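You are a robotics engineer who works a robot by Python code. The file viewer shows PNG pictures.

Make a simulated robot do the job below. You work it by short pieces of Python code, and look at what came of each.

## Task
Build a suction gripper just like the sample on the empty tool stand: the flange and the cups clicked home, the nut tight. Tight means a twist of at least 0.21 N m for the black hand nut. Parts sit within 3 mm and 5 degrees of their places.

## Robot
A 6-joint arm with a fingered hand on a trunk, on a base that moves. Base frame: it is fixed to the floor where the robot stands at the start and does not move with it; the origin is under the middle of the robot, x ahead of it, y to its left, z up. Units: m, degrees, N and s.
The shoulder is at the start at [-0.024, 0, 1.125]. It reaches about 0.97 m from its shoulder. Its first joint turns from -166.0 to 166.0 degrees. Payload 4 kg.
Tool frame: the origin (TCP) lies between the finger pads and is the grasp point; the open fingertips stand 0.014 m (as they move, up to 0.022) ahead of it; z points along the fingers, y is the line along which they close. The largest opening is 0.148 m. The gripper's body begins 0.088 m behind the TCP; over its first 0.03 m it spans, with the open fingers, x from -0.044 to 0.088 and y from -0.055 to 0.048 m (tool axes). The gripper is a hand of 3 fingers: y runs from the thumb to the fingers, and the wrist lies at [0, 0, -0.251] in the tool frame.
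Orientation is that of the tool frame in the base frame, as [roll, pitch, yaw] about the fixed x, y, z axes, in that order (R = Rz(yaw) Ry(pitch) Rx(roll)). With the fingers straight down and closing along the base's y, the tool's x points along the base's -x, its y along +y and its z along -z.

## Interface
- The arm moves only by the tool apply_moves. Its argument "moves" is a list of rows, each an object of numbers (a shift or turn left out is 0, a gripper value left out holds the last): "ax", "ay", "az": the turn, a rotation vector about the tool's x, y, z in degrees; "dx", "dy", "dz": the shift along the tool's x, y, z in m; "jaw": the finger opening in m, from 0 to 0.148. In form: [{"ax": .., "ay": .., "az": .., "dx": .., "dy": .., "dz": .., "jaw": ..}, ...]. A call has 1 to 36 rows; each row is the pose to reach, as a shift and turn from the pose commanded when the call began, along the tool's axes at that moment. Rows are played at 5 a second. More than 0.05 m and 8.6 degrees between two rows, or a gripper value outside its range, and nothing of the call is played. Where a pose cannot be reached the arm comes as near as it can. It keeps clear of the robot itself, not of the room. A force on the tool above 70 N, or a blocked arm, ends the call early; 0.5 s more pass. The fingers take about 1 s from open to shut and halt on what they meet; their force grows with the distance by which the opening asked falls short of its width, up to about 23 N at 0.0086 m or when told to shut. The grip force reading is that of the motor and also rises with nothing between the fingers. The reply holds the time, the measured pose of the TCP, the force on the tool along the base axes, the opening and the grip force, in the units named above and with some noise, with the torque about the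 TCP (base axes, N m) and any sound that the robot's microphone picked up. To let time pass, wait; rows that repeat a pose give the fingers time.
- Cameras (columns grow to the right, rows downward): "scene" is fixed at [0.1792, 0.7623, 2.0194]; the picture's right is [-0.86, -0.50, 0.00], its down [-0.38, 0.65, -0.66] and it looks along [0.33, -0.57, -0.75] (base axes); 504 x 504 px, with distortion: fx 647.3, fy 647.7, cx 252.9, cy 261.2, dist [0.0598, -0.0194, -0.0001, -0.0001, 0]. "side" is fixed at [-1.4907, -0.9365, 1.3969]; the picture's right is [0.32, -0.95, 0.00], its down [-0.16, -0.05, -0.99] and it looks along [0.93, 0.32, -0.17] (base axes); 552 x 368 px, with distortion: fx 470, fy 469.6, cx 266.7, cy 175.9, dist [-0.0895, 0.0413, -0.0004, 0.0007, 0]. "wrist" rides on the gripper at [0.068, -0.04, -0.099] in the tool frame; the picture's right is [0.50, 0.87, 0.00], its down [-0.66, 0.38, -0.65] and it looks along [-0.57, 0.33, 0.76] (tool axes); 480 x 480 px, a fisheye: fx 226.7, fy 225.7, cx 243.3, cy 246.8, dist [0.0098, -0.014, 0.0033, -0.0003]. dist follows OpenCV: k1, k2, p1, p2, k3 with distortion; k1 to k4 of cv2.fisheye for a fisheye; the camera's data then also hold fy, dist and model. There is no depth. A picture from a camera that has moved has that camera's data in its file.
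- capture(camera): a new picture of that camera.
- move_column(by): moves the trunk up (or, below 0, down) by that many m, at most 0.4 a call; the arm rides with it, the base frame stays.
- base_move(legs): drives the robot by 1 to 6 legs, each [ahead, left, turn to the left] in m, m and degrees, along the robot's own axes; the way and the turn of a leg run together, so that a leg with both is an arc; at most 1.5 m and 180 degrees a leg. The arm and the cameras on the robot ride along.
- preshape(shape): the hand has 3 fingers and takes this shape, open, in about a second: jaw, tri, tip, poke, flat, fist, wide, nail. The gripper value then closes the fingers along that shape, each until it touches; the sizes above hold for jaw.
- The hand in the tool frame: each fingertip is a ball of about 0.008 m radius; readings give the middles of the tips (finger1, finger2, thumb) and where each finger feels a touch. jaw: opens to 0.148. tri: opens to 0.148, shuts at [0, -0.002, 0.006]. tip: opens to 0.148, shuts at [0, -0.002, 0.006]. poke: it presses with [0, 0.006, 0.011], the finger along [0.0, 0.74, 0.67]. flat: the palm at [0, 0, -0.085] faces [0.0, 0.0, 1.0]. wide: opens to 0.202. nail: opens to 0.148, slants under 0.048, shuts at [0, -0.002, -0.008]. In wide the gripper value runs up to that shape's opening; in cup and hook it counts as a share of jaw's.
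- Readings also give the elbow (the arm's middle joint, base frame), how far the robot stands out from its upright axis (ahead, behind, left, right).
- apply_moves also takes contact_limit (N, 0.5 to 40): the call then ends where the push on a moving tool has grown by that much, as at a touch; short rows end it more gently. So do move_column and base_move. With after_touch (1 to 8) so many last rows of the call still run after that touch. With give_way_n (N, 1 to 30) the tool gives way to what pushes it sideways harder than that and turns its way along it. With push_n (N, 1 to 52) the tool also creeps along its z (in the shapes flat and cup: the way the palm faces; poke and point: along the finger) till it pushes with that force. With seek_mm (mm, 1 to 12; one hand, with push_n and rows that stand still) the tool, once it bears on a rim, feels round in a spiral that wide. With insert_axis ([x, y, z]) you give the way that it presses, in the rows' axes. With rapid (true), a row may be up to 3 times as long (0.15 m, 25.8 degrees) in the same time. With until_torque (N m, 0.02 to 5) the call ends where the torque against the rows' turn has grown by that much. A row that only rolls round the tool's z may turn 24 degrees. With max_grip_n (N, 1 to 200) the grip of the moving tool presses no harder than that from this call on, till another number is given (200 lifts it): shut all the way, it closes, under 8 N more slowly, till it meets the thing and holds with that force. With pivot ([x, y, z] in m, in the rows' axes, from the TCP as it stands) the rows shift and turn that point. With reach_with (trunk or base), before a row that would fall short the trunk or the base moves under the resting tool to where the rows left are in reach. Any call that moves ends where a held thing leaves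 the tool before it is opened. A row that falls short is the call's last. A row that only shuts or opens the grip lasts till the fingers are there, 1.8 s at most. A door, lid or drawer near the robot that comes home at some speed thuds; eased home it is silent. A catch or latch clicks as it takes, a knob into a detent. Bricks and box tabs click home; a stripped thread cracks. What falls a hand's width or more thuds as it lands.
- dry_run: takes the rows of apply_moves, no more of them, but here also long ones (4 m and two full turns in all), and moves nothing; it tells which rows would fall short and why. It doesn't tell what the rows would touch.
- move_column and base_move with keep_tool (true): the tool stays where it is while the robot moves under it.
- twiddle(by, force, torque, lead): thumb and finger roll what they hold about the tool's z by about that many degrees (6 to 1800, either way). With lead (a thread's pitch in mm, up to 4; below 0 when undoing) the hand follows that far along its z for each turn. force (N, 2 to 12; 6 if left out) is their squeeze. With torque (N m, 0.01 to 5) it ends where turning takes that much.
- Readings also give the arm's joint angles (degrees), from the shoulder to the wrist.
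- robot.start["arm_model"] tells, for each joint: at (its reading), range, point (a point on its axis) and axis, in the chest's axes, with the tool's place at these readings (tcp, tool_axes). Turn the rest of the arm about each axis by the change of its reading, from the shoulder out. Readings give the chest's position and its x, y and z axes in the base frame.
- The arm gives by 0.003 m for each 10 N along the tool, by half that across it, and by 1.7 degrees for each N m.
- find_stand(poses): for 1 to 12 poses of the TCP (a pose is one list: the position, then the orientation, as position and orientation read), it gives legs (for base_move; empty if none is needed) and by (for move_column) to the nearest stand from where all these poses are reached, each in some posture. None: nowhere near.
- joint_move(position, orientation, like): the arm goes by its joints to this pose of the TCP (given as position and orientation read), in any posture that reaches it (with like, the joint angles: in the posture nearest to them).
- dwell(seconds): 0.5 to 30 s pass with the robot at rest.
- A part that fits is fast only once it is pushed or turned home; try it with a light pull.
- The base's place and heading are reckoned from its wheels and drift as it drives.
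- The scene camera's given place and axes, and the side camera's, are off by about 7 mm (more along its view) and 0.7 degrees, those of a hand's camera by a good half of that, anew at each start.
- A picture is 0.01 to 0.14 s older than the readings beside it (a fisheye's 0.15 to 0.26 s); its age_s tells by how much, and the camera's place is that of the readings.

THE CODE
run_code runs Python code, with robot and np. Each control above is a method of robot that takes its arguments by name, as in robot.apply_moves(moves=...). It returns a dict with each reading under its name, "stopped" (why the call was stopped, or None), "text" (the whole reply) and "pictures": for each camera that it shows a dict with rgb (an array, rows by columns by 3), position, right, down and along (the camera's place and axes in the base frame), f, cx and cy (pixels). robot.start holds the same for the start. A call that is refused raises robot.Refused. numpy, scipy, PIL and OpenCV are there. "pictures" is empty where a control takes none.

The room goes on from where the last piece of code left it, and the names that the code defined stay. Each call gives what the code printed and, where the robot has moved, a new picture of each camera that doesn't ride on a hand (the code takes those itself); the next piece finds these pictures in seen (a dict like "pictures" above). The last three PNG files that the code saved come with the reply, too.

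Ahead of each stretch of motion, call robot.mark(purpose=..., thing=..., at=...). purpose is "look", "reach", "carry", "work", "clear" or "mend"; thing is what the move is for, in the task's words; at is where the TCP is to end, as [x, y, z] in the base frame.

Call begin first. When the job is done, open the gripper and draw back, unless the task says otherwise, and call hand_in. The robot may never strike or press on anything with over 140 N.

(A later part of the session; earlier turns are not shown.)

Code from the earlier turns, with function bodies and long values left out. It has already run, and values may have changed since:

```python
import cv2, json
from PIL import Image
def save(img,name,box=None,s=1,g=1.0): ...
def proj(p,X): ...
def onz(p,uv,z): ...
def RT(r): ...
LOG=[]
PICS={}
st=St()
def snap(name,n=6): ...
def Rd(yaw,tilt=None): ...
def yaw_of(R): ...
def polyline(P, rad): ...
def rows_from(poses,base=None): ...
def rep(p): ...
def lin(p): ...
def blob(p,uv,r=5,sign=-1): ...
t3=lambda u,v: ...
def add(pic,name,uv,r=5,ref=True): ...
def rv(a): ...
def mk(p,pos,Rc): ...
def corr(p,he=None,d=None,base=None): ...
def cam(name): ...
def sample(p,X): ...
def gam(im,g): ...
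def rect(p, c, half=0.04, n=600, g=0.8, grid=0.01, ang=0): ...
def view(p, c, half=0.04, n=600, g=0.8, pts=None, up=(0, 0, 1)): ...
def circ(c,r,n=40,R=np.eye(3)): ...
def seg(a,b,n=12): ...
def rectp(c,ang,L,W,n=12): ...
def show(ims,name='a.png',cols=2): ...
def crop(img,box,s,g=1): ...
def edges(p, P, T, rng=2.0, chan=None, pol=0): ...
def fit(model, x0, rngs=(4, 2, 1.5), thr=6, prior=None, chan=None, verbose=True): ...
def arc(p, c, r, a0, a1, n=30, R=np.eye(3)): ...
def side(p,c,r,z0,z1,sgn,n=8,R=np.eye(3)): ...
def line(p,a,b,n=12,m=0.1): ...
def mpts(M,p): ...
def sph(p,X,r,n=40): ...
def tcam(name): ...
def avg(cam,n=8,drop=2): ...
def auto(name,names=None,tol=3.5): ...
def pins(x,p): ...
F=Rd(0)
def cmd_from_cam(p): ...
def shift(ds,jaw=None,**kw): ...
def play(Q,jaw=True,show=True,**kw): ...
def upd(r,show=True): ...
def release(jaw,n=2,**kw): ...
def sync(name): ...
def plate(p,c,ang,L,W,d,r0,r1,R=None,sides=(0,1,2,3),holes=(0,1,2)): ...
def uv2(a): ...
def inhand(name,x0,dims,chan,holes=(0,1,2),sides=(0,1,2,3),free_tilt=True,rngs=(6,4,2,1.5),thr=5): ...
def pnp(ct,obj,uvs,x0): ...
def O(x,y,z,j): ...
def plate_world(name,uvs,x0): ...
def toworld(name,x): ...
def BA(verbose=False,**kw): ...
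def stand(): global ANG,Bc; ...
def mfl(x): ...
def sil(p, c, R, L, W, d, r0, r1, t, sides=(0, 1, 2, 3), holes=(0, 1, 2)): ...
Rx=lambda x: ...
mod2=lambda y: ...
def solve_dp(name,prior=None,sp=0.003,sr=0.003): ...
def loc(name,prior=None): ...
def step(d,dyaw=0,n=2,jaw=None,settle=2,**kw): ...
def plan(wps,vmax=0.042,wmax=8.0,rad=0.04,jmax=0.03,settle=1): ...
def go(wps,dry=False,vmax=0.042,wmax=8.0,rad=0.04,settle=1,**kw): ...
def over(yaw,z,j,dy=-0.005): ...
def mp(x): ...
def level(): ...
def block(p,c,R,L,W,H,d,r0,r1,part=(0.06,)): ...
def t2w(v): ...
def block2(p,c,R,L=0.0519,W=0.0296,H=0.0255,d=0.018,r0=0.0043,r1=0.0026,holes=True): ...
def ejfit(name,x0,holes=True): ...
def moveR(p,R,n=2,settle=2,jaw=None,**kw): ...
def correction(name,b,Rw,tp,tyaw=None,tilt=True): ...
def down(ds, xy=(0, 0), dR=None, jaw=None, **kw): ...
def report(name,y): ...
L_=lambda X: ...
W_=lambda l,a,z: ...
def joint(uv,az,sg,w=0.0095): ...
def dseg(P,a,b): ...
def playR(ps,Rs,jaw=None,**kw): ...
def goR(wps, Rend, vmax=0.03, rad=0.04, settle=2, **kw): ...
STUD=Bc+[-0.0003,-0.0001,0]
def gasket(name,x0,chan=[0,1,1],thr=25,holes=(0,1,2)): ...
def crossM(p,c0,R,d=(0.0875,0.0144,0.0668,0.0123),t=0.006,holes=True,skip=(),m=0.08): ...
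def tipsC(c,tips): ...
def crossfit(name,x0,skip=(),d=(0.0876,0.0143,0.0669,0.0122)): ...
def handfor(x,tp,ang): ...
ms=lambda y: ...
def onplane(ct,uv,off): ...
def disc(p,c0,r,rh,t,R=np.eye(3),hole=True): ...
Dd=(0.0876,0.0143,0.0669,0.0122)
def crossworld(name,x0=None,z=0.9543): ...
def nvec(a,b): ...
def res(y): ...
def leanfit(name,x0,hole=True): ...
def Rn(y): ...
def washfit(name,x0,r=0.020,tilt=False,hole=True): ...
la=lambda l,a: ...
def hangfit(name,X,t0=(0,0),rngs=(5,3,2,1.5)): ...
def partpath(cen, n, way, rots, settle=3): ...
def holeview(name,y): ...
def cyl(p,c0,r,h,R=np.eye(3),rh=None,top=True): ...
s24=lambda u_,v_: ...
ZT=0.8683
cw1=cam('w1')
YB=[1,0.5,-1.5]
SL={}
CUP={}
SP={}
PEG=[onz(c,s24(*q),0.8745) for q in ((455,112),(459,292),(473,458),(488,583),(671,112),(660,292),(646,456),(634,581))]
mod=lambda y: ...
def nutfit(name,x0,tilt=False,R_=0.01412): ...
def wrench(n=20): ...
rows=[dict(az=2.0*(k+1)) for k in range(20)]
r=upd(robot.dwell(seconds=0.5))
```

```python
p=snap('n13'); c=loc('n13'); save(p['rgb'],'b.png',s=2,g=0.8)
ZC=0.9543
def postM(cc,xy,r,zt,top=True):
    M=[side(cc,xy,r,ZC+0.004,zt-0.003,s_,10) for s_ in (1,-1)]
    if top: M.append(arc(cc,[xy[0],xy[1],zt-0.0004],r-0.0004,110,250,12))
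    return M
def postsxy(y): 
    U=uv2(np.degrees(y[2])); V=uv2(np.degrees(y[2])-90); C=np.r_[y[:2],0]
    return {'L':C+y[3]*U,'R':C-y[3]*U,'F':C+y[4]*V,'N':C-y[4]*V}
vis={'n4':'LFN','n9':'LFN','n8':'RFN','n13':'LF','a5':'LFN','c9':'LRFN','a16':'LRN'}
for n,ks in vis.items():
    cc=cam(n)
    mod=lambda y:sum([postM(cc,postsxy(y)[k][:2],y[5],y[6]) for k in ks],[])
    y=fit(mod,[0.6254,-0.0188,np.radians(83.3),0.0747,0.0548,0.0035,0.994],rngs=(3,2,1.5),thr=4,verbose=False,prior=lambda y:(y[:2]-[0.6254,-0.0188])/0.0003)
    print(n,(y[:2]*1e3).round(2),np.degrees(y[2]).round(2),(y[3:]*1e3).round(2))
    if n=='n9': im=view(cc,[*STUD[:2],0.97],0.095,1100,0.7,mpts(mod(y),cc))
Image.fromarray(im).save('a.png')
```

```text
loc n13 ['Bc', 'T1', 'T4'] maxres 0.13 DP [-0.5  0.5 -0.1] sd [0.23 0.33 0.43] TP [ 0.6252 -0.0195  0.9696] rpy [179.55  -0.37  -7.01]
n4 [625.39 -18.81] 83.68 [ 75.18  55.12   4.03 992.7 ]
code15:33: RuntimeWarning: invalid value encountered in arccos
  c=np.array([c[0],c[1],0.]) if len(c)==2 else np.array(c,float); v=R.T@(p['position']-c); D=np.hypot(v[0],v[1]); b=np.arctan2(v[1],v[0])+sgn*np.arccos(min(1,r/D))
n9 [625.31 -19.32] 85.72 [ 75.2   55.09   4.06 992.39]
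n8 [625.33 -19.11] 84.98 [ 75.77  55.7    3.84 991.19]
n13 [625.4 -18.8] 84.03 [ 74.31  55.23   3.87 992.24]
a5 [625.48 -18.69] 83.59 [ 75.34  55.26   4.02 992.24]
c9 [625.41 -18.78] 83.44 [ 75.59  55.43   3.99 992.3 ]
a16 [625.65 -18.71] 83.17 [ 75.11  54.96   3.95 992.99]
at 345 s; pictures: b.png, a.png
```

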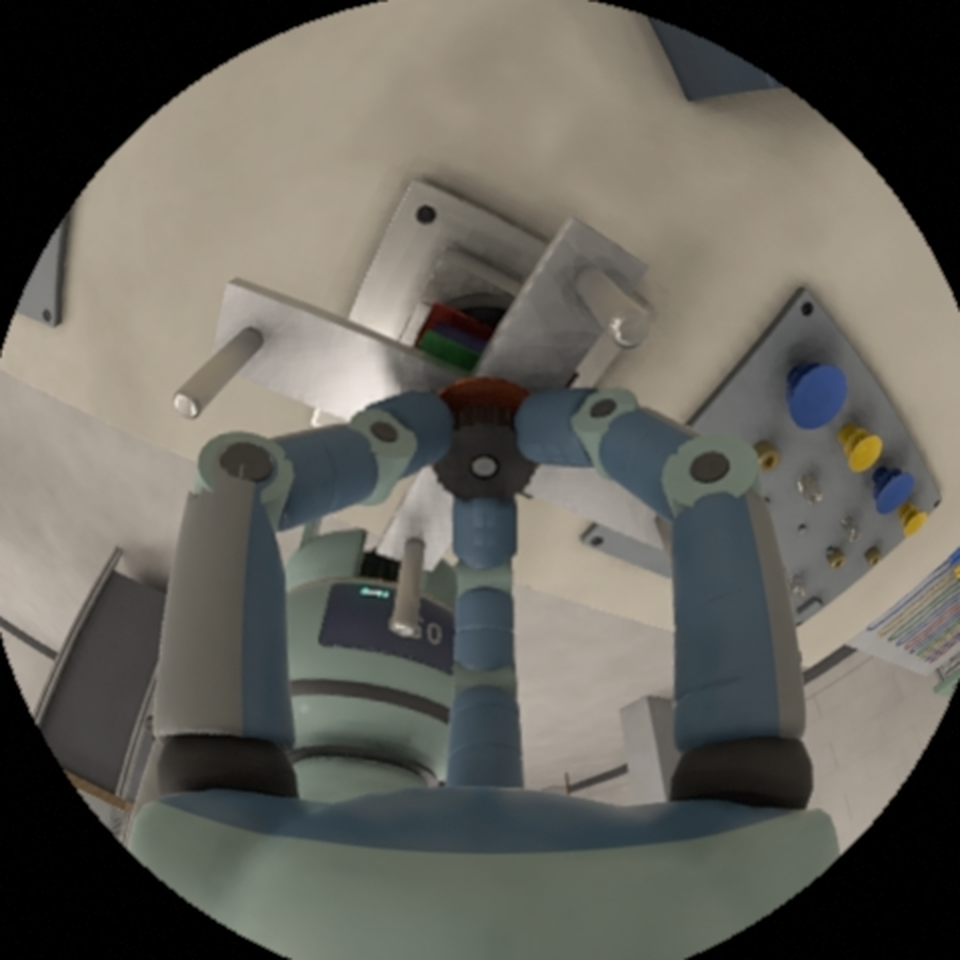

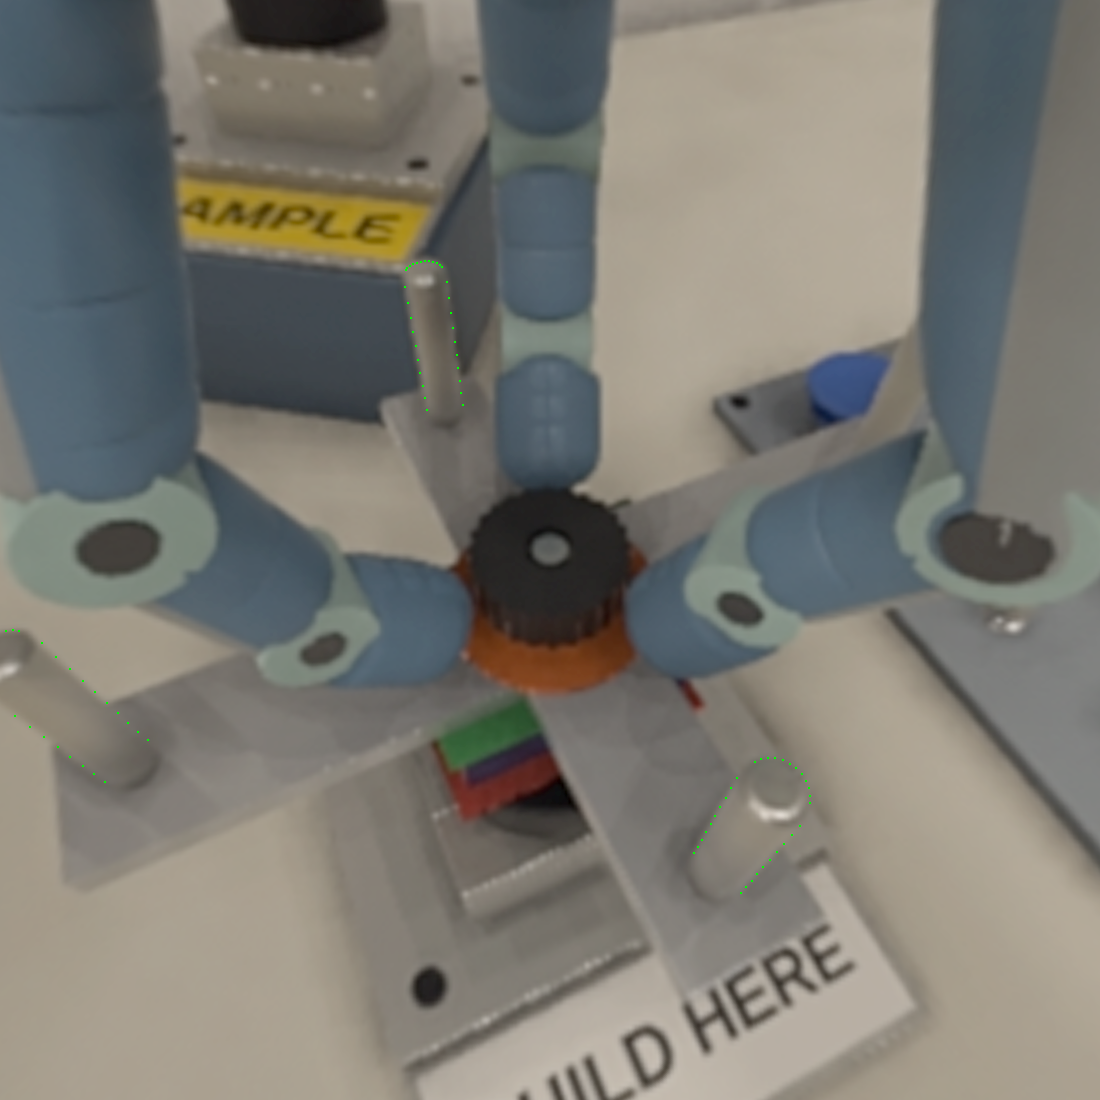

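```python
from scipy.optimize import minimize
def hull(cc,c0,r,h,R=np.eye(3)):
    P_=np.vstack([circ(c0,r,32,R),circ(np.array(c0)-R[:,2]*h,r,32,R)]); return cv2.convexHull(proj(cc,P_).astype(np.float32))[:,0]
def feat(cc,c0,S=6,W=22):
    uv=proj(cc,c0); x0,y0=int(uv[0])-W,int(uv[1])-W
    gx,gy=np.meshgrid(x0+np.arange(2*W*S)/S,y0+np.arange(2*W*S)/S)
    im=cv2.remap(cc['rgb'],gx.astype(np.float32),gy.astype(np.float32),cv2.INTER_CUBIC).astype(float)
    return im,np.array([x0,y0]),S
def springscore(im):
    w=im[...,0]-im[...,2]; bg=np.median(w); lum=im.mean(2)
    return np.clip((w-bg)/6,0,1)*((w-bg)<35)-0.5
def mask(H,o,S,shape):
    m=np.zeros(shape[:2],np.uint8); cv2.fillConvexPoly(m,np.round((H-o)*S*16).astype(np.int32),255,cv2.LINE_AA,4); return m/255.
views={'sp1':['n1','w1','a16','n8','a27'],'sp2':['n1','w1','a1','a2','n13'],'sp3':['n1','w1','n13','e2'],'sp4':['n1','w1','a1','e2','n2']}
guess={'sp1':[0.5946,-0.169],'sp2':[0.6286,-0.2525],'sp3':[0.620,-0.3365],'sp4':[0.5465,-0.3445]}
ims=[]
for k,ns in views.items():
    cs=[cam(n) for n in ns]; Fs=[feat(cc,[*guess[k],0.877]) for cc in cs]; Sc=[springscore(f[0]) for f in Fs]
    cost=lambda y:-sum((mask(hull(cc,[y[0]/1e3,y[1]/1e3,ZT+0.018],0.0062,0.018),f[1],f[2],s_.shape)*s_).sum() for cc,f,s_ in zip(cs,Fs,Sc))
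    o=minimize(cost,np.array(guess[k])*1e3,method='Nelder-Mead',options=dict(initial_simplex=np.array(guess[k])*1e3+np.array([[0,0],[1.5,0],[0,1.5]]),xatol=0.02,fatol=0.5))
    SP[k]=np.r_[o.x/1e3,ZT+0.018]; print(k,o.x.round(1))
    row=[view(cc,SP[k]-[0,0,0.009],0.018,360,0.6,np.vstack([circ(SP[k],0.0062,20),circ(SP[k]-[0,0,0.018],0.0062,20)])) for cc in cs]
    ims+=row+[np.zeros_like(row[0])]*(5-len(row))
show(ims,cols=5)
```

```text
sp1 [ 594.7 -169. ]
sp2 [ 629.8 -252.7]
sp3 [ 619.7 -339. ]
sp4 [ 547.7 -345.4]
at 345 s; pictures: a.png
```

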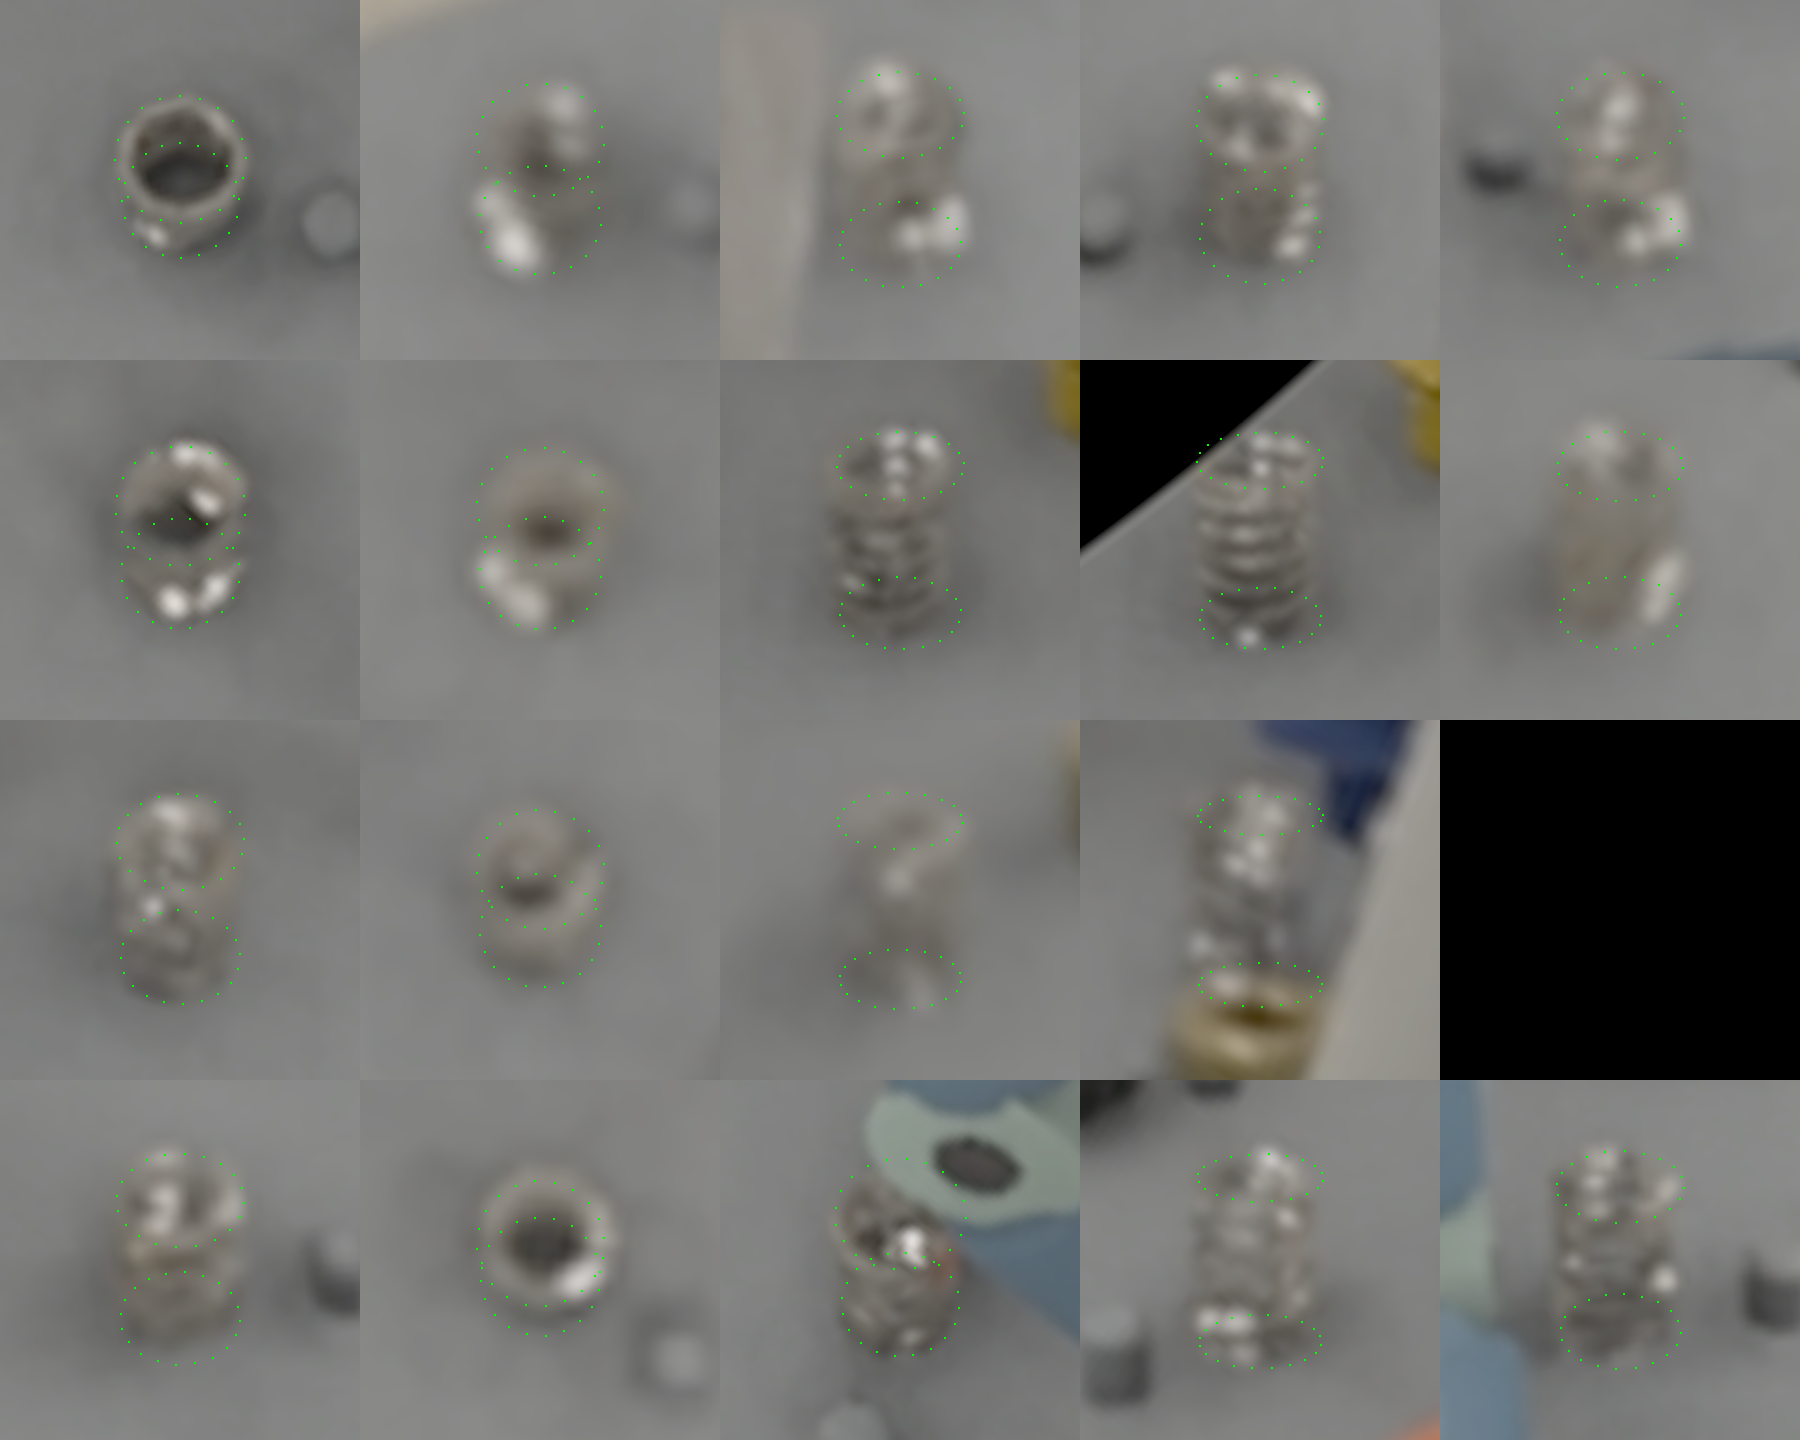

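```python
c=cam('n1')
for k,q in (('sl1',(671,692)),('sl2',(629,617)),('sl3',(563,253)),('sl4',(764,182))):
    X=onz(c,s24(*q),0.8803); cs=[c,cw1]
    mod=lambda y:sum([cyl(cc,[y[0],y[1],0.8803],0.0076,0.012,top=False) for cc in cs],[])
    y=fit(mod,X[:2],rngs=(2,1.5),chan=YB,thr=8,verbose=False); SL[k]=np.r_[y,0.8803]; print(k,SL[k])
CUP['y1'][3]=0.0139
OBST={f'peg{i}':(P_[0],P_[1],0.0035,0.875) for i,P_ in enumerate(PEG)}
OBST.update({k:(P_[0],P_[1],0.0065,0.887) for k,P_ in SP.items()}); OBST.update({k:(P_[0],P_[1],0.008,0.881) for k,P_ in SL.items()})
OBST.update({k:(P_[0],P_[1],P_[3]+0.0005,0.8935) for k,P_ in CUP.items()}); OBST['rest']=(0.522,-0.408,0.014,0.877)
def fingerpts(T,yaw,rt):
    out=[]
    for az in (yaw-30,yaw-150,yaw+90):
        e=uv2(az); K=[(rt,-0.0055),(rt+0.017,0.0105),(0.050+0.35*(rt-0.019),0.0415)]
        for a,b in zip(K[:-1],K[1:]):
            for t in np.linspace(0,1,8): out.append(T+e*(a[0]+(b[0]-a[0])*t)+[0,0,a[1]+(b[1]-a[1])*t])
    return np.array(out)
def clearance(T,yaw,rts,skip=()):
    best=(1,None)
    for rt in rts:
        P_=fingerpts(np.array(T),yaw,rt)
        for k,(x,y,rr,zt) in OBST.items():
            if k in skip: continue
            d=np.hypot(np.maximum(0,np.hypot(P_[:,0]-x,P_[:,1]-y)-rr),np.maximum(0,P_[:,2]-zt)).min()-0.009
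            if d<best[0]: best=(d,k)
    return best
for k,P_ in SP.items():
    print(k,[(y_,round(clearance([P_[0],P_[1],0.887],y_,(0.013,0.017,0.022),(k,))[0]*1e3)) for y_ in range(0,120,10)])
for k,P_ in SL.items():
    print(k,[(y_,round(clearance([P_[0],P_[1],0.8832],y_,(0.014,0.018,0.023),(k,*SP))[0]*1e3)) for y_ in range(0,120,10)])
POST={k:P_[:2] for k,P_ in postsxy([0.6254,-0.0188,np.radians(84.0),0.0752,0.0552]).items()}; ZP=0.9925; print(POST)
```

```text
sl1 [ 0.6071 -0.4168  0.8803]
sl2 [ 0.588  -0.363   0.8803]
sl3 [ 0.5743 -0.2199  0.8803]
sl4 [ 0.6337 -0.1991  0.8803]
sp1 [(0, -2), (10, -2), (20, -2), (30, -1), (40, 1), (50, 3), (60, 4), (70, 2), (80, 0), (90, -1), (100, -2), (110, -2)]
sp2 [(0, 0), (10, -6), (20, -9), (30, -9), (40, -8), (50, -4), (60, 1), (70, 2), (80, 5), (90, 8), (100, 10), (110, 6)]
sp3 [(0, -2), (10, -2), (20, -5), (30, -9), (40, -9), (50, -9), (60, -9), (70, -5), (80, 0), (90, 1), (100, -1), (110, -1)]
sp4 [(0, 0), (10, 1), (20, 3), (30, 3), (40, 1), (50, -1), (60, -2), (70, -2), (80, -2), (90, -2), (100, -2), (110, -1)]
sl1 [(0, 11), (10, 8), (20, 7), (30, 4), (40, -2), (50, -4), (60, -4), (70, 0), (80, 6), (90, 13), (100, 20), (110, 16)]
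sl2 [(0, -6), (10, -6), (20, -4), (30, -2), (40, 1), (50, 3), (60, 1), (70, -1), (80, -3), (90, -5), (100, -6), (110, -6)]
sl3 [(0, -3), (10, -3), (20, 0), (30, 3), (40, 7), (50, 11), (60, 11), (70, 7), (80, 3), (90, 0), (100, -2), (110, -2)]
sl4 [(0, 7), (10, 0), (20, -6), (30, -9), (40, -9), (50, -9), (60, -9), (70, -7), (80, 0), (90, 7), (100, 6), (110, 8)]
{'L': array([0.6333, 0.056 ]), 'R': array([ 0.6175, -0.0936]), 'F': array([ 0.6803, -0.0246]), 'N': array([ 0.5705, -0.013 ])}
at 345 s; pictures: none, as the robot has not moved
```

```python
robot.mark(purpose='clear',thing='black hand nut',at=[0.6257,-0.02,1.035])
st.cmd=RT(st.r); st.yaw=-7.0
r=upd(robot.apply_moves(moves=[dict(jaw=0.030),dict(jaw=0.034),dict(jaw=0.034,dz=-0.004)],max_grip_n=8)); st.jaw=0.034; st.cmd=(st.cmd[0]+[0,0,0.004],st.cmd[1])
CT=np.array([0.0,0.0016,0])   # closing centre of the tip shape, F frame
def hover(name,P_,yaw,jaw,z,zs=1.035,mid=None,off=(-0.0003,-0.0005,0.001)):
    T=np.r_[P_[:2],z]-Rd(yaw)@F@CT+off; p0=st.cmd[0]; y0=st.yaw
    m=np.r_[0.35*p0[:2]+0.65*T[:2],zs] if mid is None else mid
    m[1]=max(min(m[1],-0.135),T[1]+0.012)
    wps=[(np.r_[p0[:2],zs+0.005],y0,st.jaw),(m,y0+(yaw-y0)*0.75,jaw),(T+[0,0,0.04],yaw,jaw),(T,yaw,jaw)]
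    Q=plan(wps,vmax=0.042,rad=0.025,settle=3); d=robot.dry_run(moves=rows_from([(q[:3],Rd(q[3]),q[4]) for q in Q]))
    assert 'every row is in reach' in d['text'],d['text']
    r=play(Q); p=snap(name); return loc(name)
robot.mark(purpose='reach',thing='spring',at=[float(SP['sp1'][0]),float(SP['sp1'][1]),0.887])
c=hover('s1',SP['sp1'],60,0.022,0.905); print(st.r['fingertips'])
def springview(c,P_,half=0.035,n=900): return view(c,P_-[0,0,0.009],half,n,0.6,np.vstack([circ(P_,0.006,24),circ(P_-[0,0,0.018],0.006,24)]))
Image.fromarray(springview(c,SP['sp1'])).save('a.png')
```

```text
clock 345.7 | positi [0.6261, -0.0202, 0.9754] | orient [179.6, -0.2, -7.5] | force [0.5, 0.0, -0.5] | moment [-0.01, -0.01, -0.01] | grippe 0.032 | finger 0.0
clock 348.9 | positi [0.5948, -0.1698, 0.9054] | orient [-179.9, 0.0, 59.5] | force [-0.2, 0.6, 0.1] | moment [0.0, 0.0, 0.01] | grippe 0.022 | finger 0.1
    {'mean force': [0.14, 0.25, -0.15]}
loc s1 ['Ba', 'T1', 'T4'] maxres 0.11 DP [-1.3  0.9 -0.6] sd [0.11 0.14 0.16] TP [ 0.5943 -0.169   0.9041] rpy [179.87  -0.16  59.51]
[[0.0155, 0.0086, 0.0058], [-0.016, 0.0089, 0.0062], [0.0002, -0.0203, 0.0053]]
at 349 s; pictures: scene, side, a.png
```

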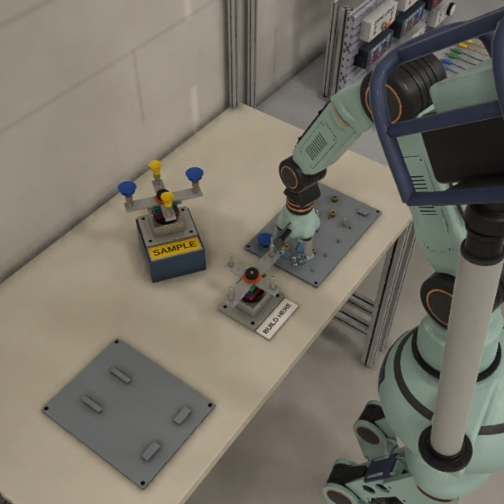

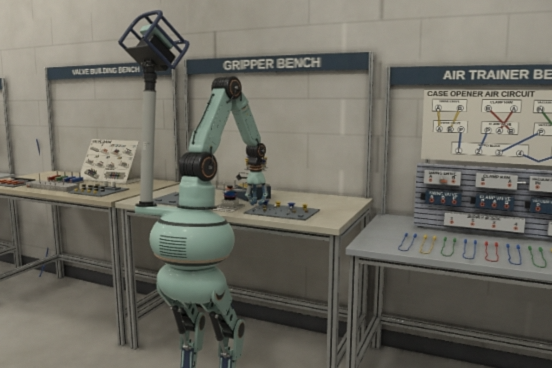

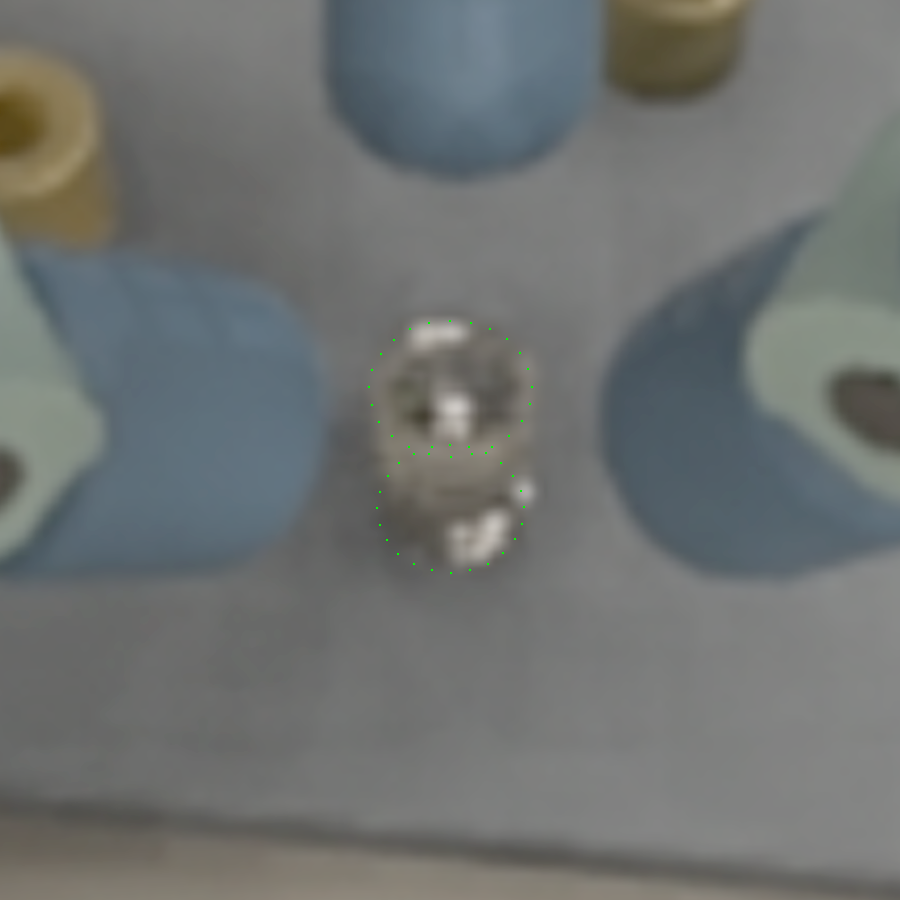

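```python
def descend(c,P_,z,yaw=None,jaw=None):
    yaw=st.yaw if yaw is None else yaw
    T=np.r_[P_[:2],z]-Rd(yaw)@F@CT+(st.cmd[0]-c['TP']); p0=st.cmd[0]; y0=st.yaw; j=st.jaw if jaw is None else jaw
    rows=[np.r_[p0[:2]+(T-p0)[:2]*a,p0[2]+(T-p0)[2]*b,y0+(yaw-y0)*a,j] for a,b in ((0.45,0.1),(0.9,0.35),(1,0.65),(1,0.9),(1,1),(1,1))]
    return np.array(rows)
Q=descend(c,[0.5944,-0.1690],0.8872,72)
Q=np.vstack([Q]+[np.r_[Q[-1,:4],j] for j in (0.018,0.014,0.010,0.006,0.006,0.006)])
r=play(Q,max_grip_n=3); print(r['fingertips'])
p=snap('s2'); c=loc('s2'); ct=tcam('s2')
Image.fromarray(springview(ct,CT+[0,0,0.8863-c['TP'][2]],0.025)).save('a.png')
```

```text
clock 352.2 | positi [0.5965, -0.17, 0.8894] | orient [-179.8, 0.0, 71.4] | force [-0.2, 0.4, -0.7] | moment [0.0, -0.02, 0.0] | grippe 0.0126 | finger 3.4
    {'mean force': [-0.41, -0.27, 0.04], 'touch': [[0.0053, 0.0033, 0.0047], [-0.0051, 0.0033, 0.0048], [0.0008, -0.0071, 0.0052]]}
[[0.011, 0.0052, 0.0051], [-0.0109, 0.0054, 0.005], [0.0006, -0.0129, 0.0055]]
loc s2 ['Ba', 'T1', 'T4'] maxres 0.07 DP [ 0.5 -0.5 -0.3] sd [0.08 0.1  0.14] TP [ 0.596  -0.1691  0.8873] rpy [179.99  -0.17  71.41]
at 352 s; pictures: scene, side, a.png
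```

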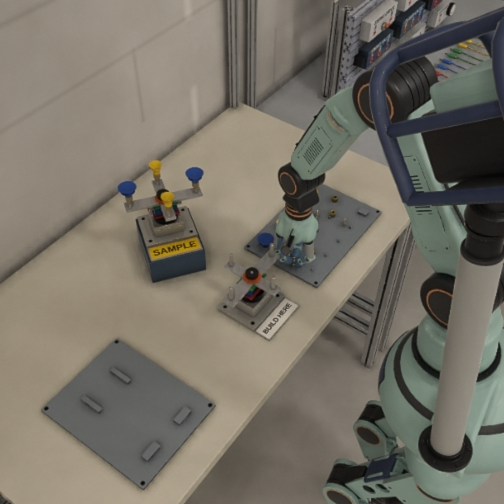

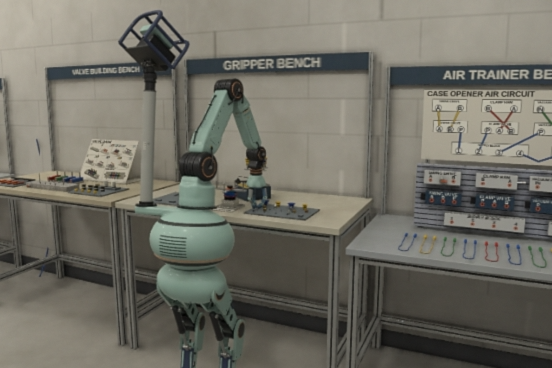

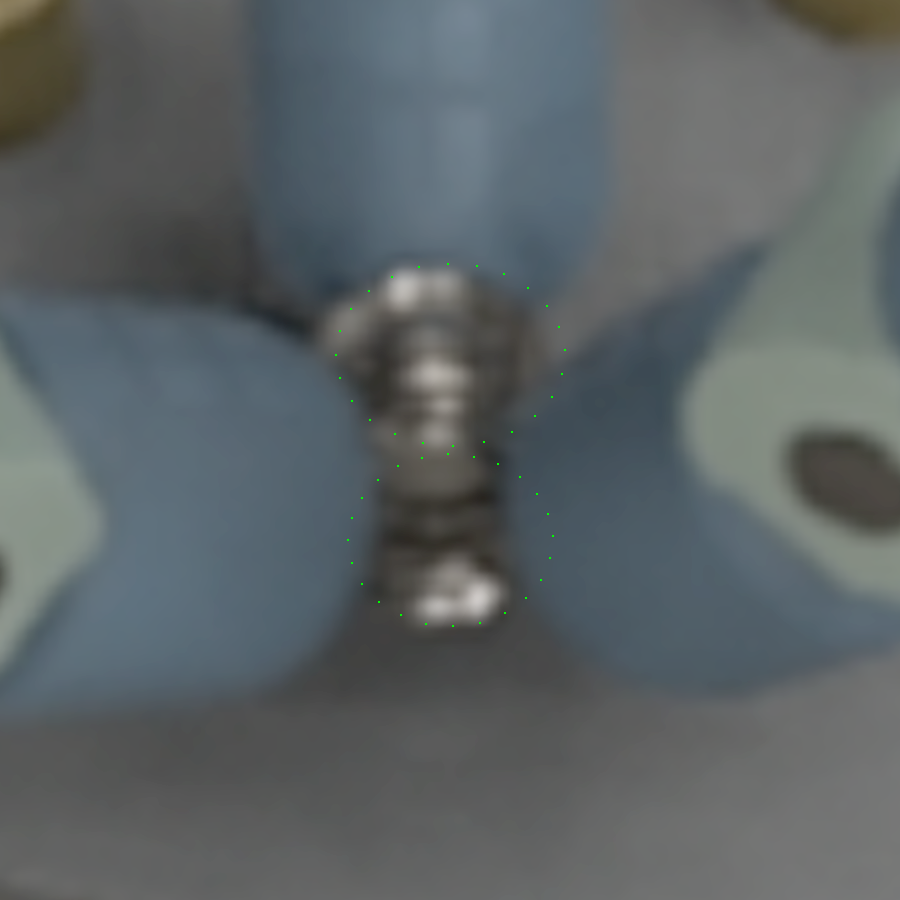

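```python
def circum(tips):
    t=np.array(tips)@F.T; A=2*(t[1:,:2]-t[0,:2]); b=(t[1:,:2]**2).sum(1)-(t[0,:2]**2).sum(); x=np.linalg.solve(A,b); return x,np.linalg.norm(t[0,:2]-x),t[:,2].mean()
def carry(name,post,yaw,zT,cen,zs=1.032,off=(-0.0008,-0.0005,0.0012),vmax=0.038):
    p0=st.cmd[0].copy(); y0=st.yaw; j=st.jaw; T=np.r_[POST[post],zT]-Rd(yaw)@F@np.r_[cen[:2],0]+off
    Q0=np.array([[*(p0+[0,0,d]),y0,j] for d in (0.003,0.012)])
    sv=st.cmd; st.cmd=(Q0[-1,:3],Rd(y0))
    m=np.r_[p0[:2]+(T-p0)[:2]*max(0.02,min(0.8,(-0.155-p0[1])/(T[1]-p0[1]))),zs]
    Q=plan([(np.r_[p0[:2],0.95],y0,j),(m,y0+(yaw-y0)*0.4,j),(np.r_[T[:2],max(zs,zT+0.012)],yaw,j),(T,yaw,j)],vmax=vmax,rad=0.018,settle=3); st.cmd=sv
    Q=np.vstack([Q0,Q]); d=robot.dry_run(moves=rows_from([(q[:3],Rd(q[3]),None) for q in Q])); assert 'every row is in reach' in d['text'],d['text']
    r=play(Q,jaw=False); p=snap(name,8); return loc(name)
def postfit(name,post,zmax=ZP-0.006,zmin=ZC+0.003,base=True):
    cc=cam(name)
    mod=lambda y:[side(cc,y[:2],0.004,zmin,zmax,s_,12) for s_ in (1,-1)]+([arc(cc,[y[0],y[1],ZC],0.004,-70,70,14)] if base else [])
    y=fit(mod,POST[post],rngs=(2.5,1.5),thr=3,verbose=False,prior=lambda y:(y-POST[post])/0.001); print('post',post,'seen - map mm',((y-POST[post])*1e3).round(2)); return y,mpts(mod(y),cc)
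robot.mark(purpose='carry',thing='spring',at=[float(POST['L'][0]),float(POST['L'][1]),0.975])
cen=np.array([0.0003,0.0007,-0.001])
c=carry('s3','L',100,1.0145,cen); print(circum(st.r['fingertips']))
yp,pp=postfit('s3','L',zmax=ZP-0.012); cw=c['TP']+c['TR']@F@cen; print('need',((yp-cw[:2])*1e3).round(2),cw)
Image.fromarray(view(c,np.r_[POST['L'],0.99],0.035,1000,0.6,np.vstack([pp,circ(cw,0.006,24),circ(cw-[0,0,0.018],0.006,24)]))).save('a.png'); save(PICS['s3']['rgb'],'b.png',s=2,g=0.8)
```

```text
clock 355.5 | positi [0.6341, 0.0558, 1.0163] | orient [-179.7, -0.1, 99.4] | force [0.5, -0.7, 0.2] | moment [-0.01, 0.01, 0.01] | grippe 0.0127 | finger 3.2
    {'mean force': [-0.04, 0.41, -0.1], 'touch': [[0.005, 0.0028, 0.0041], [-0.0055, 0.0032, 0.0051], [0.0006, -0.0073, 0.0045]]}
loc s3 ['Bb', 'Sa', 'T4', 'Ud'] maxres 0.09 DP [-1.3  0.6 -0.8] sd [0.3  0.26 0.27] TP [0.6341 0.0562 1.0146] rpy [-179.93   -0.1    99.26]
(array([-0.0003,  0.0007]), np.float64(0.012231669689133895), np.float64(-0.005066666666666666))
post L seen - map mm [-1.  -0.5]
need [-1.13 -0.91] [0.6334 0.0564 1.0136]
at 356 s; pictures: scene, side, a.png, b.png
```

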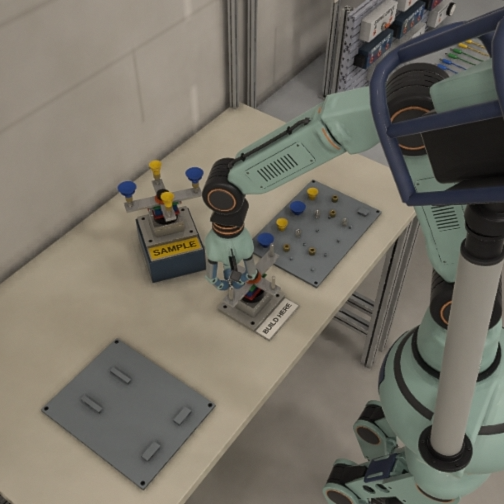

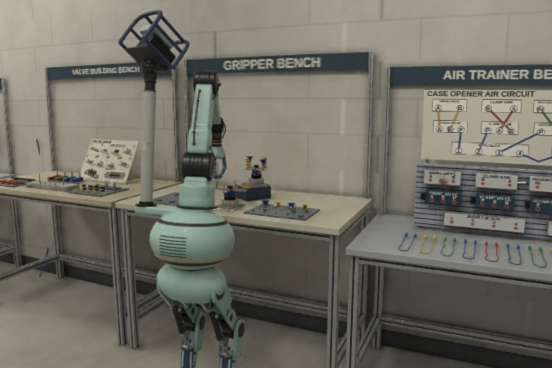

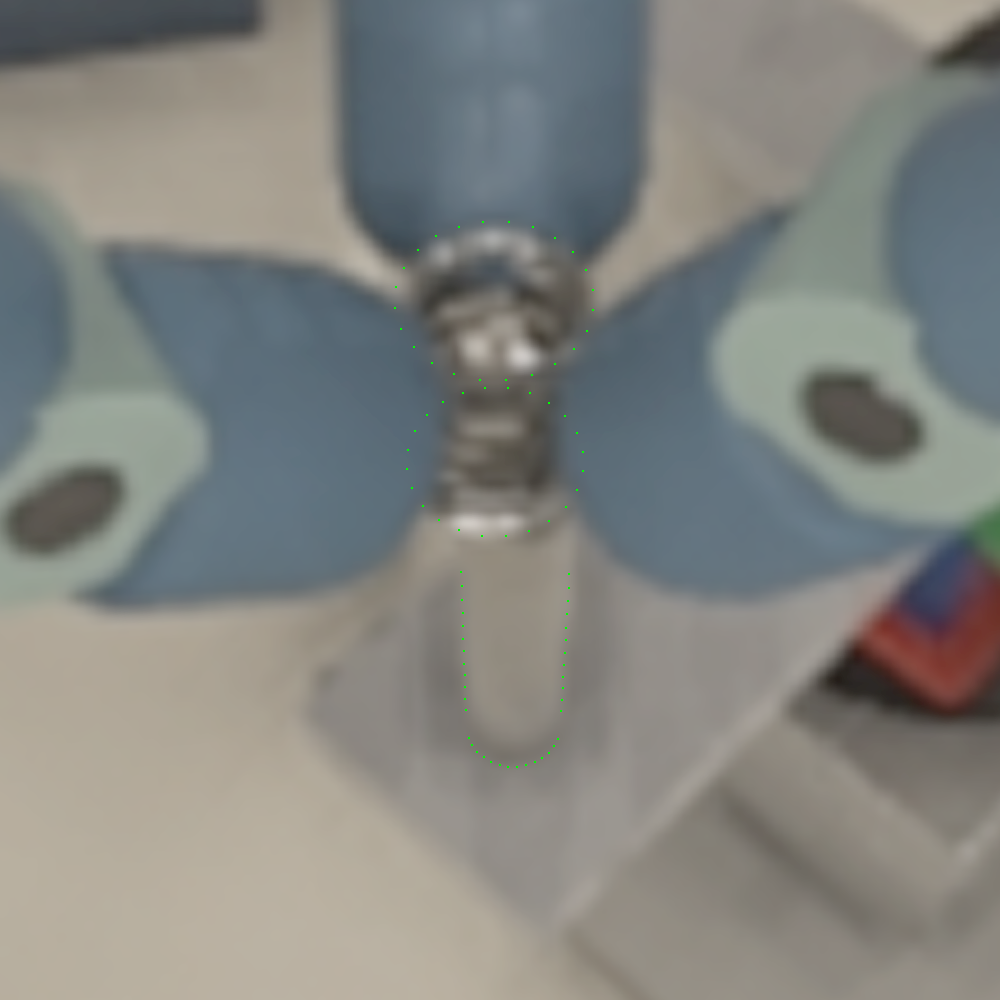

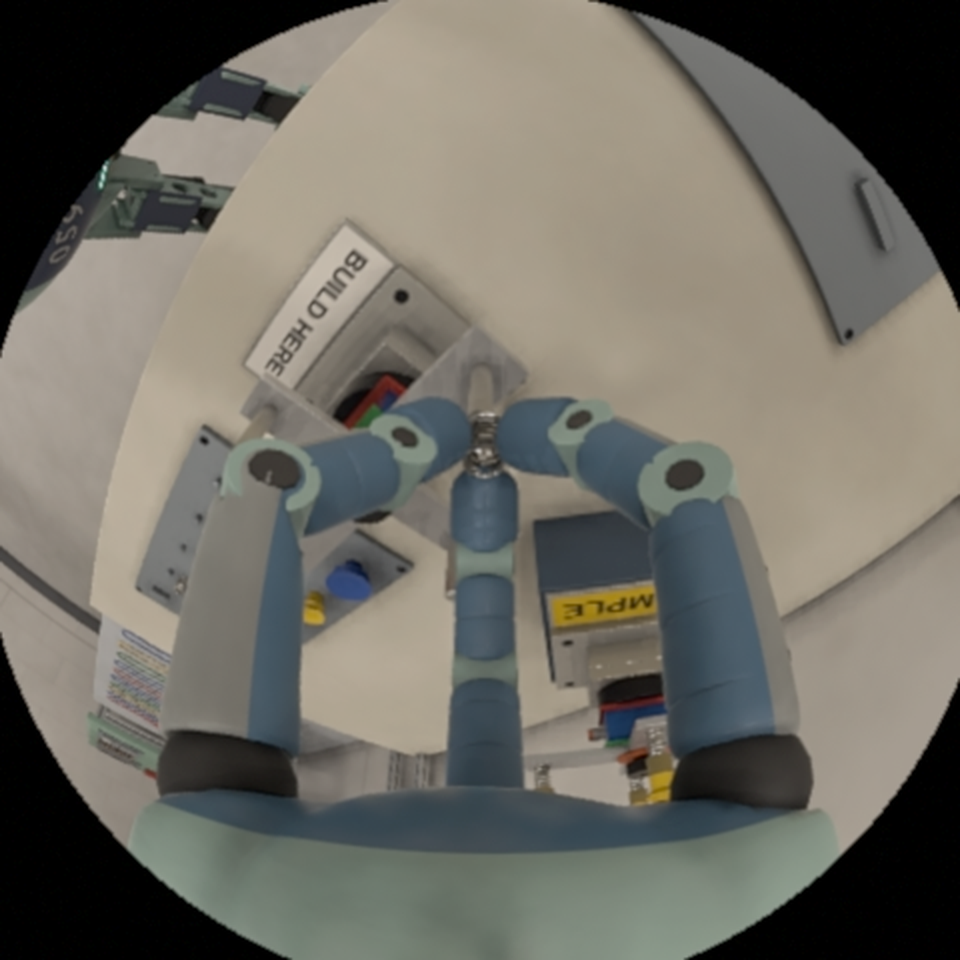

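```python
def occluded(cc,P_,extra=()):
    # True where the line of sight passes a finger or the held part
    ct=cc; T=cc['TP']; R_=cc['TR']; tips=np.array(cc['tips']); yaw=yaw_of(R_); rt=np.hypot(tips[:,0],tips[:,1]).mean()
    B_=list(fingerpts(T,yaw,rt)); rad=[0.0115]*len(B_)
    for az in (yaw-30,yaw-150,yaw+90):
        for t in np.linspace(0,1,8): B_.append(T+uv2(az)*((0.050+0.35*(rt-0.019))*(1-t)+0.035*t)+[0,0,0.0415+0.05*t]); rad.append(0.013)
    for X,rr in extra: B_.append(X); rad.append(rr)
    B_=np.array(B_)-cc['position']; D=P_-cc['position']; L=np.linalg.norm(D,axis=1); D=D/L[:,None]
    t=D@B_.T; dist=np.sqrt(np.maximum(0,(B_**2).sum(1)[None]-t**2))
    return ((dist<np.array(rad)[None])&(t<L[:,None])).any(1)
def crosspose(name,posts='',extra=(),x0=None,zpost=(ZC+0.003,ZP-0.003),ang_sd=0.02):
    cc=cam(name); x0=np.array([0.6254,-0.0188,np.radians(CANG)]) if x0 is None else x0
    ex=list(extra)+[(np.r_[STUD[:2],0.957],0.022),(np.r_[STUD[:2],0.966],0.017)]
    def raw(y):
        R_=rv([0,0,y[2]]); M=crossM(cc,[y[0],y[1],ZC],R_,d=Dd,holes=False); PP=postsxy([*y[:3],0.0752,0.0552])
        for k in posts: M+=[side(cc,PP[k][:2],0.004,*zpost,s_,12) for s_ in (1,-1)]
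        return M
    keep=[~occluded(cc,m[1],ex)&(np.hypot(*(proj(cc,m[1])-[243,247]).T)<235) for m in raw(x0)]
    mod=lambda y:[(m[0],m[1][k],m[2][k]) for m,k in zip(raw(y),keep) if k.any()]
    y=fit(mod,x0,rngs=(2.5,1.5,1.2),thr=3,prior=lambda y:np.r_[(y[:2]-x0[:2])/0.0005,(y[2]-x0[2])/ang_sd]); PP=postsxy([*y[:3],0.0752,0.0552])
    print('cross',((y[:2]-x0[:2])*1e3).round(2),np.degrees(y[2]).round(2)); return y,{k:P_[:2] for k,P_ in PP.items()},mpts(mod(y),cc)
CANG=84.3
y,PP,pts=crosspose('s3','LN',extra=[(cw-[0,0,0.012],0.009)]); print((PP['L']-POST['L'])*1e3,'need',(PP['L']-cw[:2])*1e3)
y13,_,_=crosspose('n13','LFN')
Image.fromarray(view(c,[0.625,0.02,0.96],0.075,1100,0.6,pts)).save('a.png')
```

```text
fit n 86 med|r| 0.36 inl 0.64 [ 0.6253 -0.0191  1.4833]
cross [-0.05 -0.33] 84.99
[-1.3438 -0.2005] need [-1.4745 -0.607 ]
fit n 141 med|r| 0.28 inl 0.7 [ 0.6255 -0.0189  1.4824]
cross [ 0.09 -0.14] 84.93
at 356 s; pictures: a.png
```

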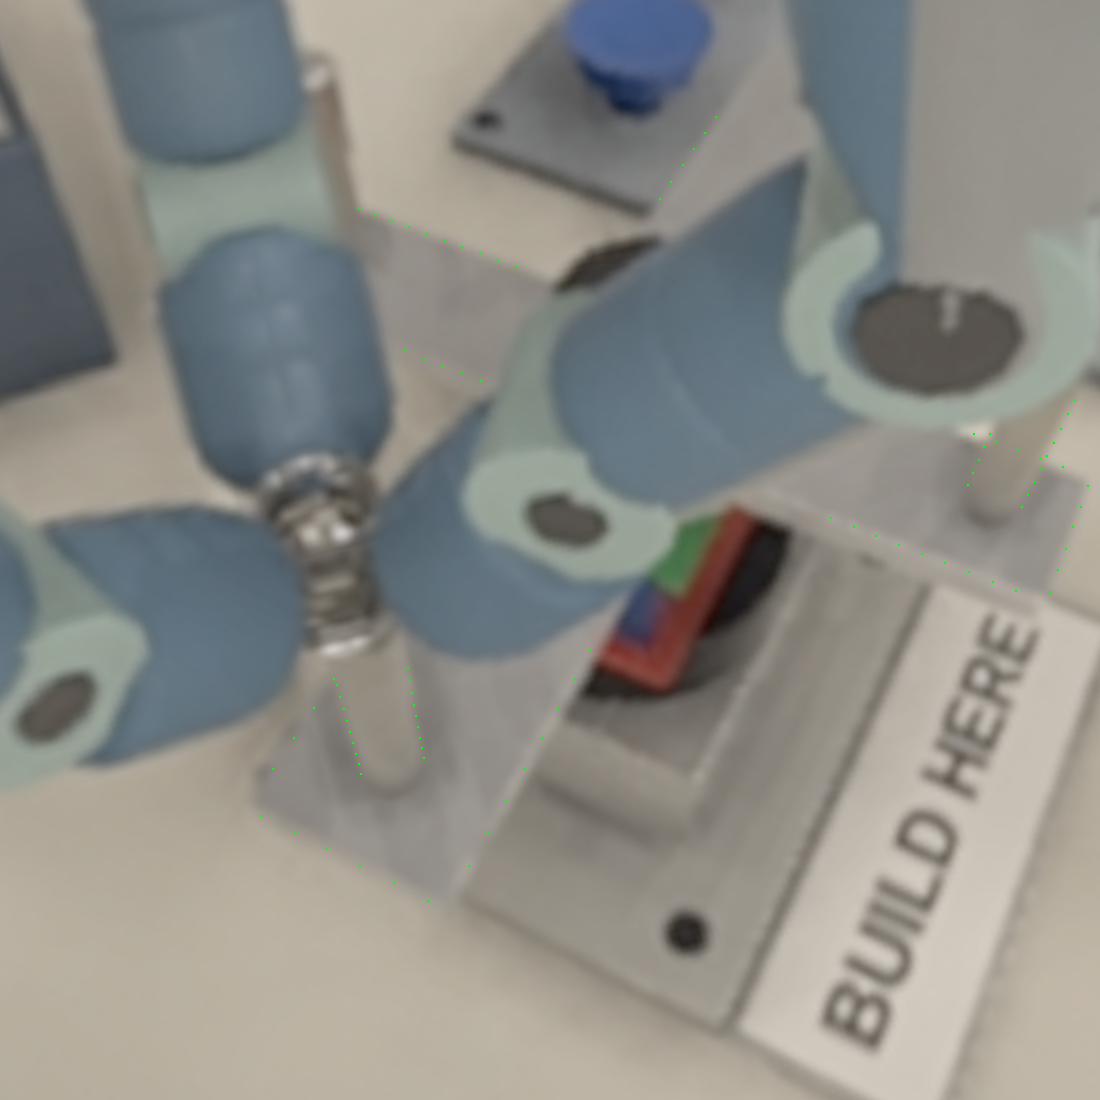

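```python
CANG=84.95; POST={k:P_[:2] for k,P_ in postsxy([0.6254,-0.0190,np.radians(CANG),0.0752,0.0552]).items()}
r=down([0.0005,0.0012,0.002,0.0035,0.005,0.0065,0.0075,0.0075,0.0075],xy=(-0.0011,-0.0003),contact_limit=1.8)
def inhand(name,post,cen,r_=0.006,h=0.018,half=0.025,n=700):
    c=cam(name); cw=c['TP']+c['TR']@F@cen
    P_=np.vstack([circ(cw,r_,24),circ(cw-[0,0,h],r_,24)]+[side(c,POST[post],0.004,ZC,ZP,s_,12)[1] for s_ in (1,-1)]+[arc(c,[*POST[post],ZC],0.004,-80,80,12)[1]])
    print('part - post',((cw[:2]-POST[post])*1e3).round(2),'bottom z',round(cw[2]-h,4)); return view(c,cw-[0,0,0.017],half,n,0.6,P_)
p=snap('s4'); c=loc('s4'); show([inhand('s3','L',cen),inhand('s4','L',cen)])
```

```text
clock 357.5 | positi [0.632, 0.0559, 1.0083] | orient [-179.7, -0.1, 99.4] | force [-0.1, -0.9, 0.7] | moment [-0.01, -0.01, 0.04] | grippe 0.0082 | finger 2.9
   STOP: stopped in row 8: the held thing left the tool; the commanded pose is now the measured one
loc s4 ['Ba', 'Bb', 'Sa', 'T1', 'Ud'] maxres 0.94 DP [ 1.6 -0.9  1.3] sd [0.44 0.39 0.51] TP [0.6339 0.0557 1.0082] rpy [-179.52   -0.19   99.24]
part - post [1.37 0.49] bottom z 0.9956
part - post [ 1.09 -0.01] bottom z 0.9892
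at 358 s; pictures: scene, side, a.png
```

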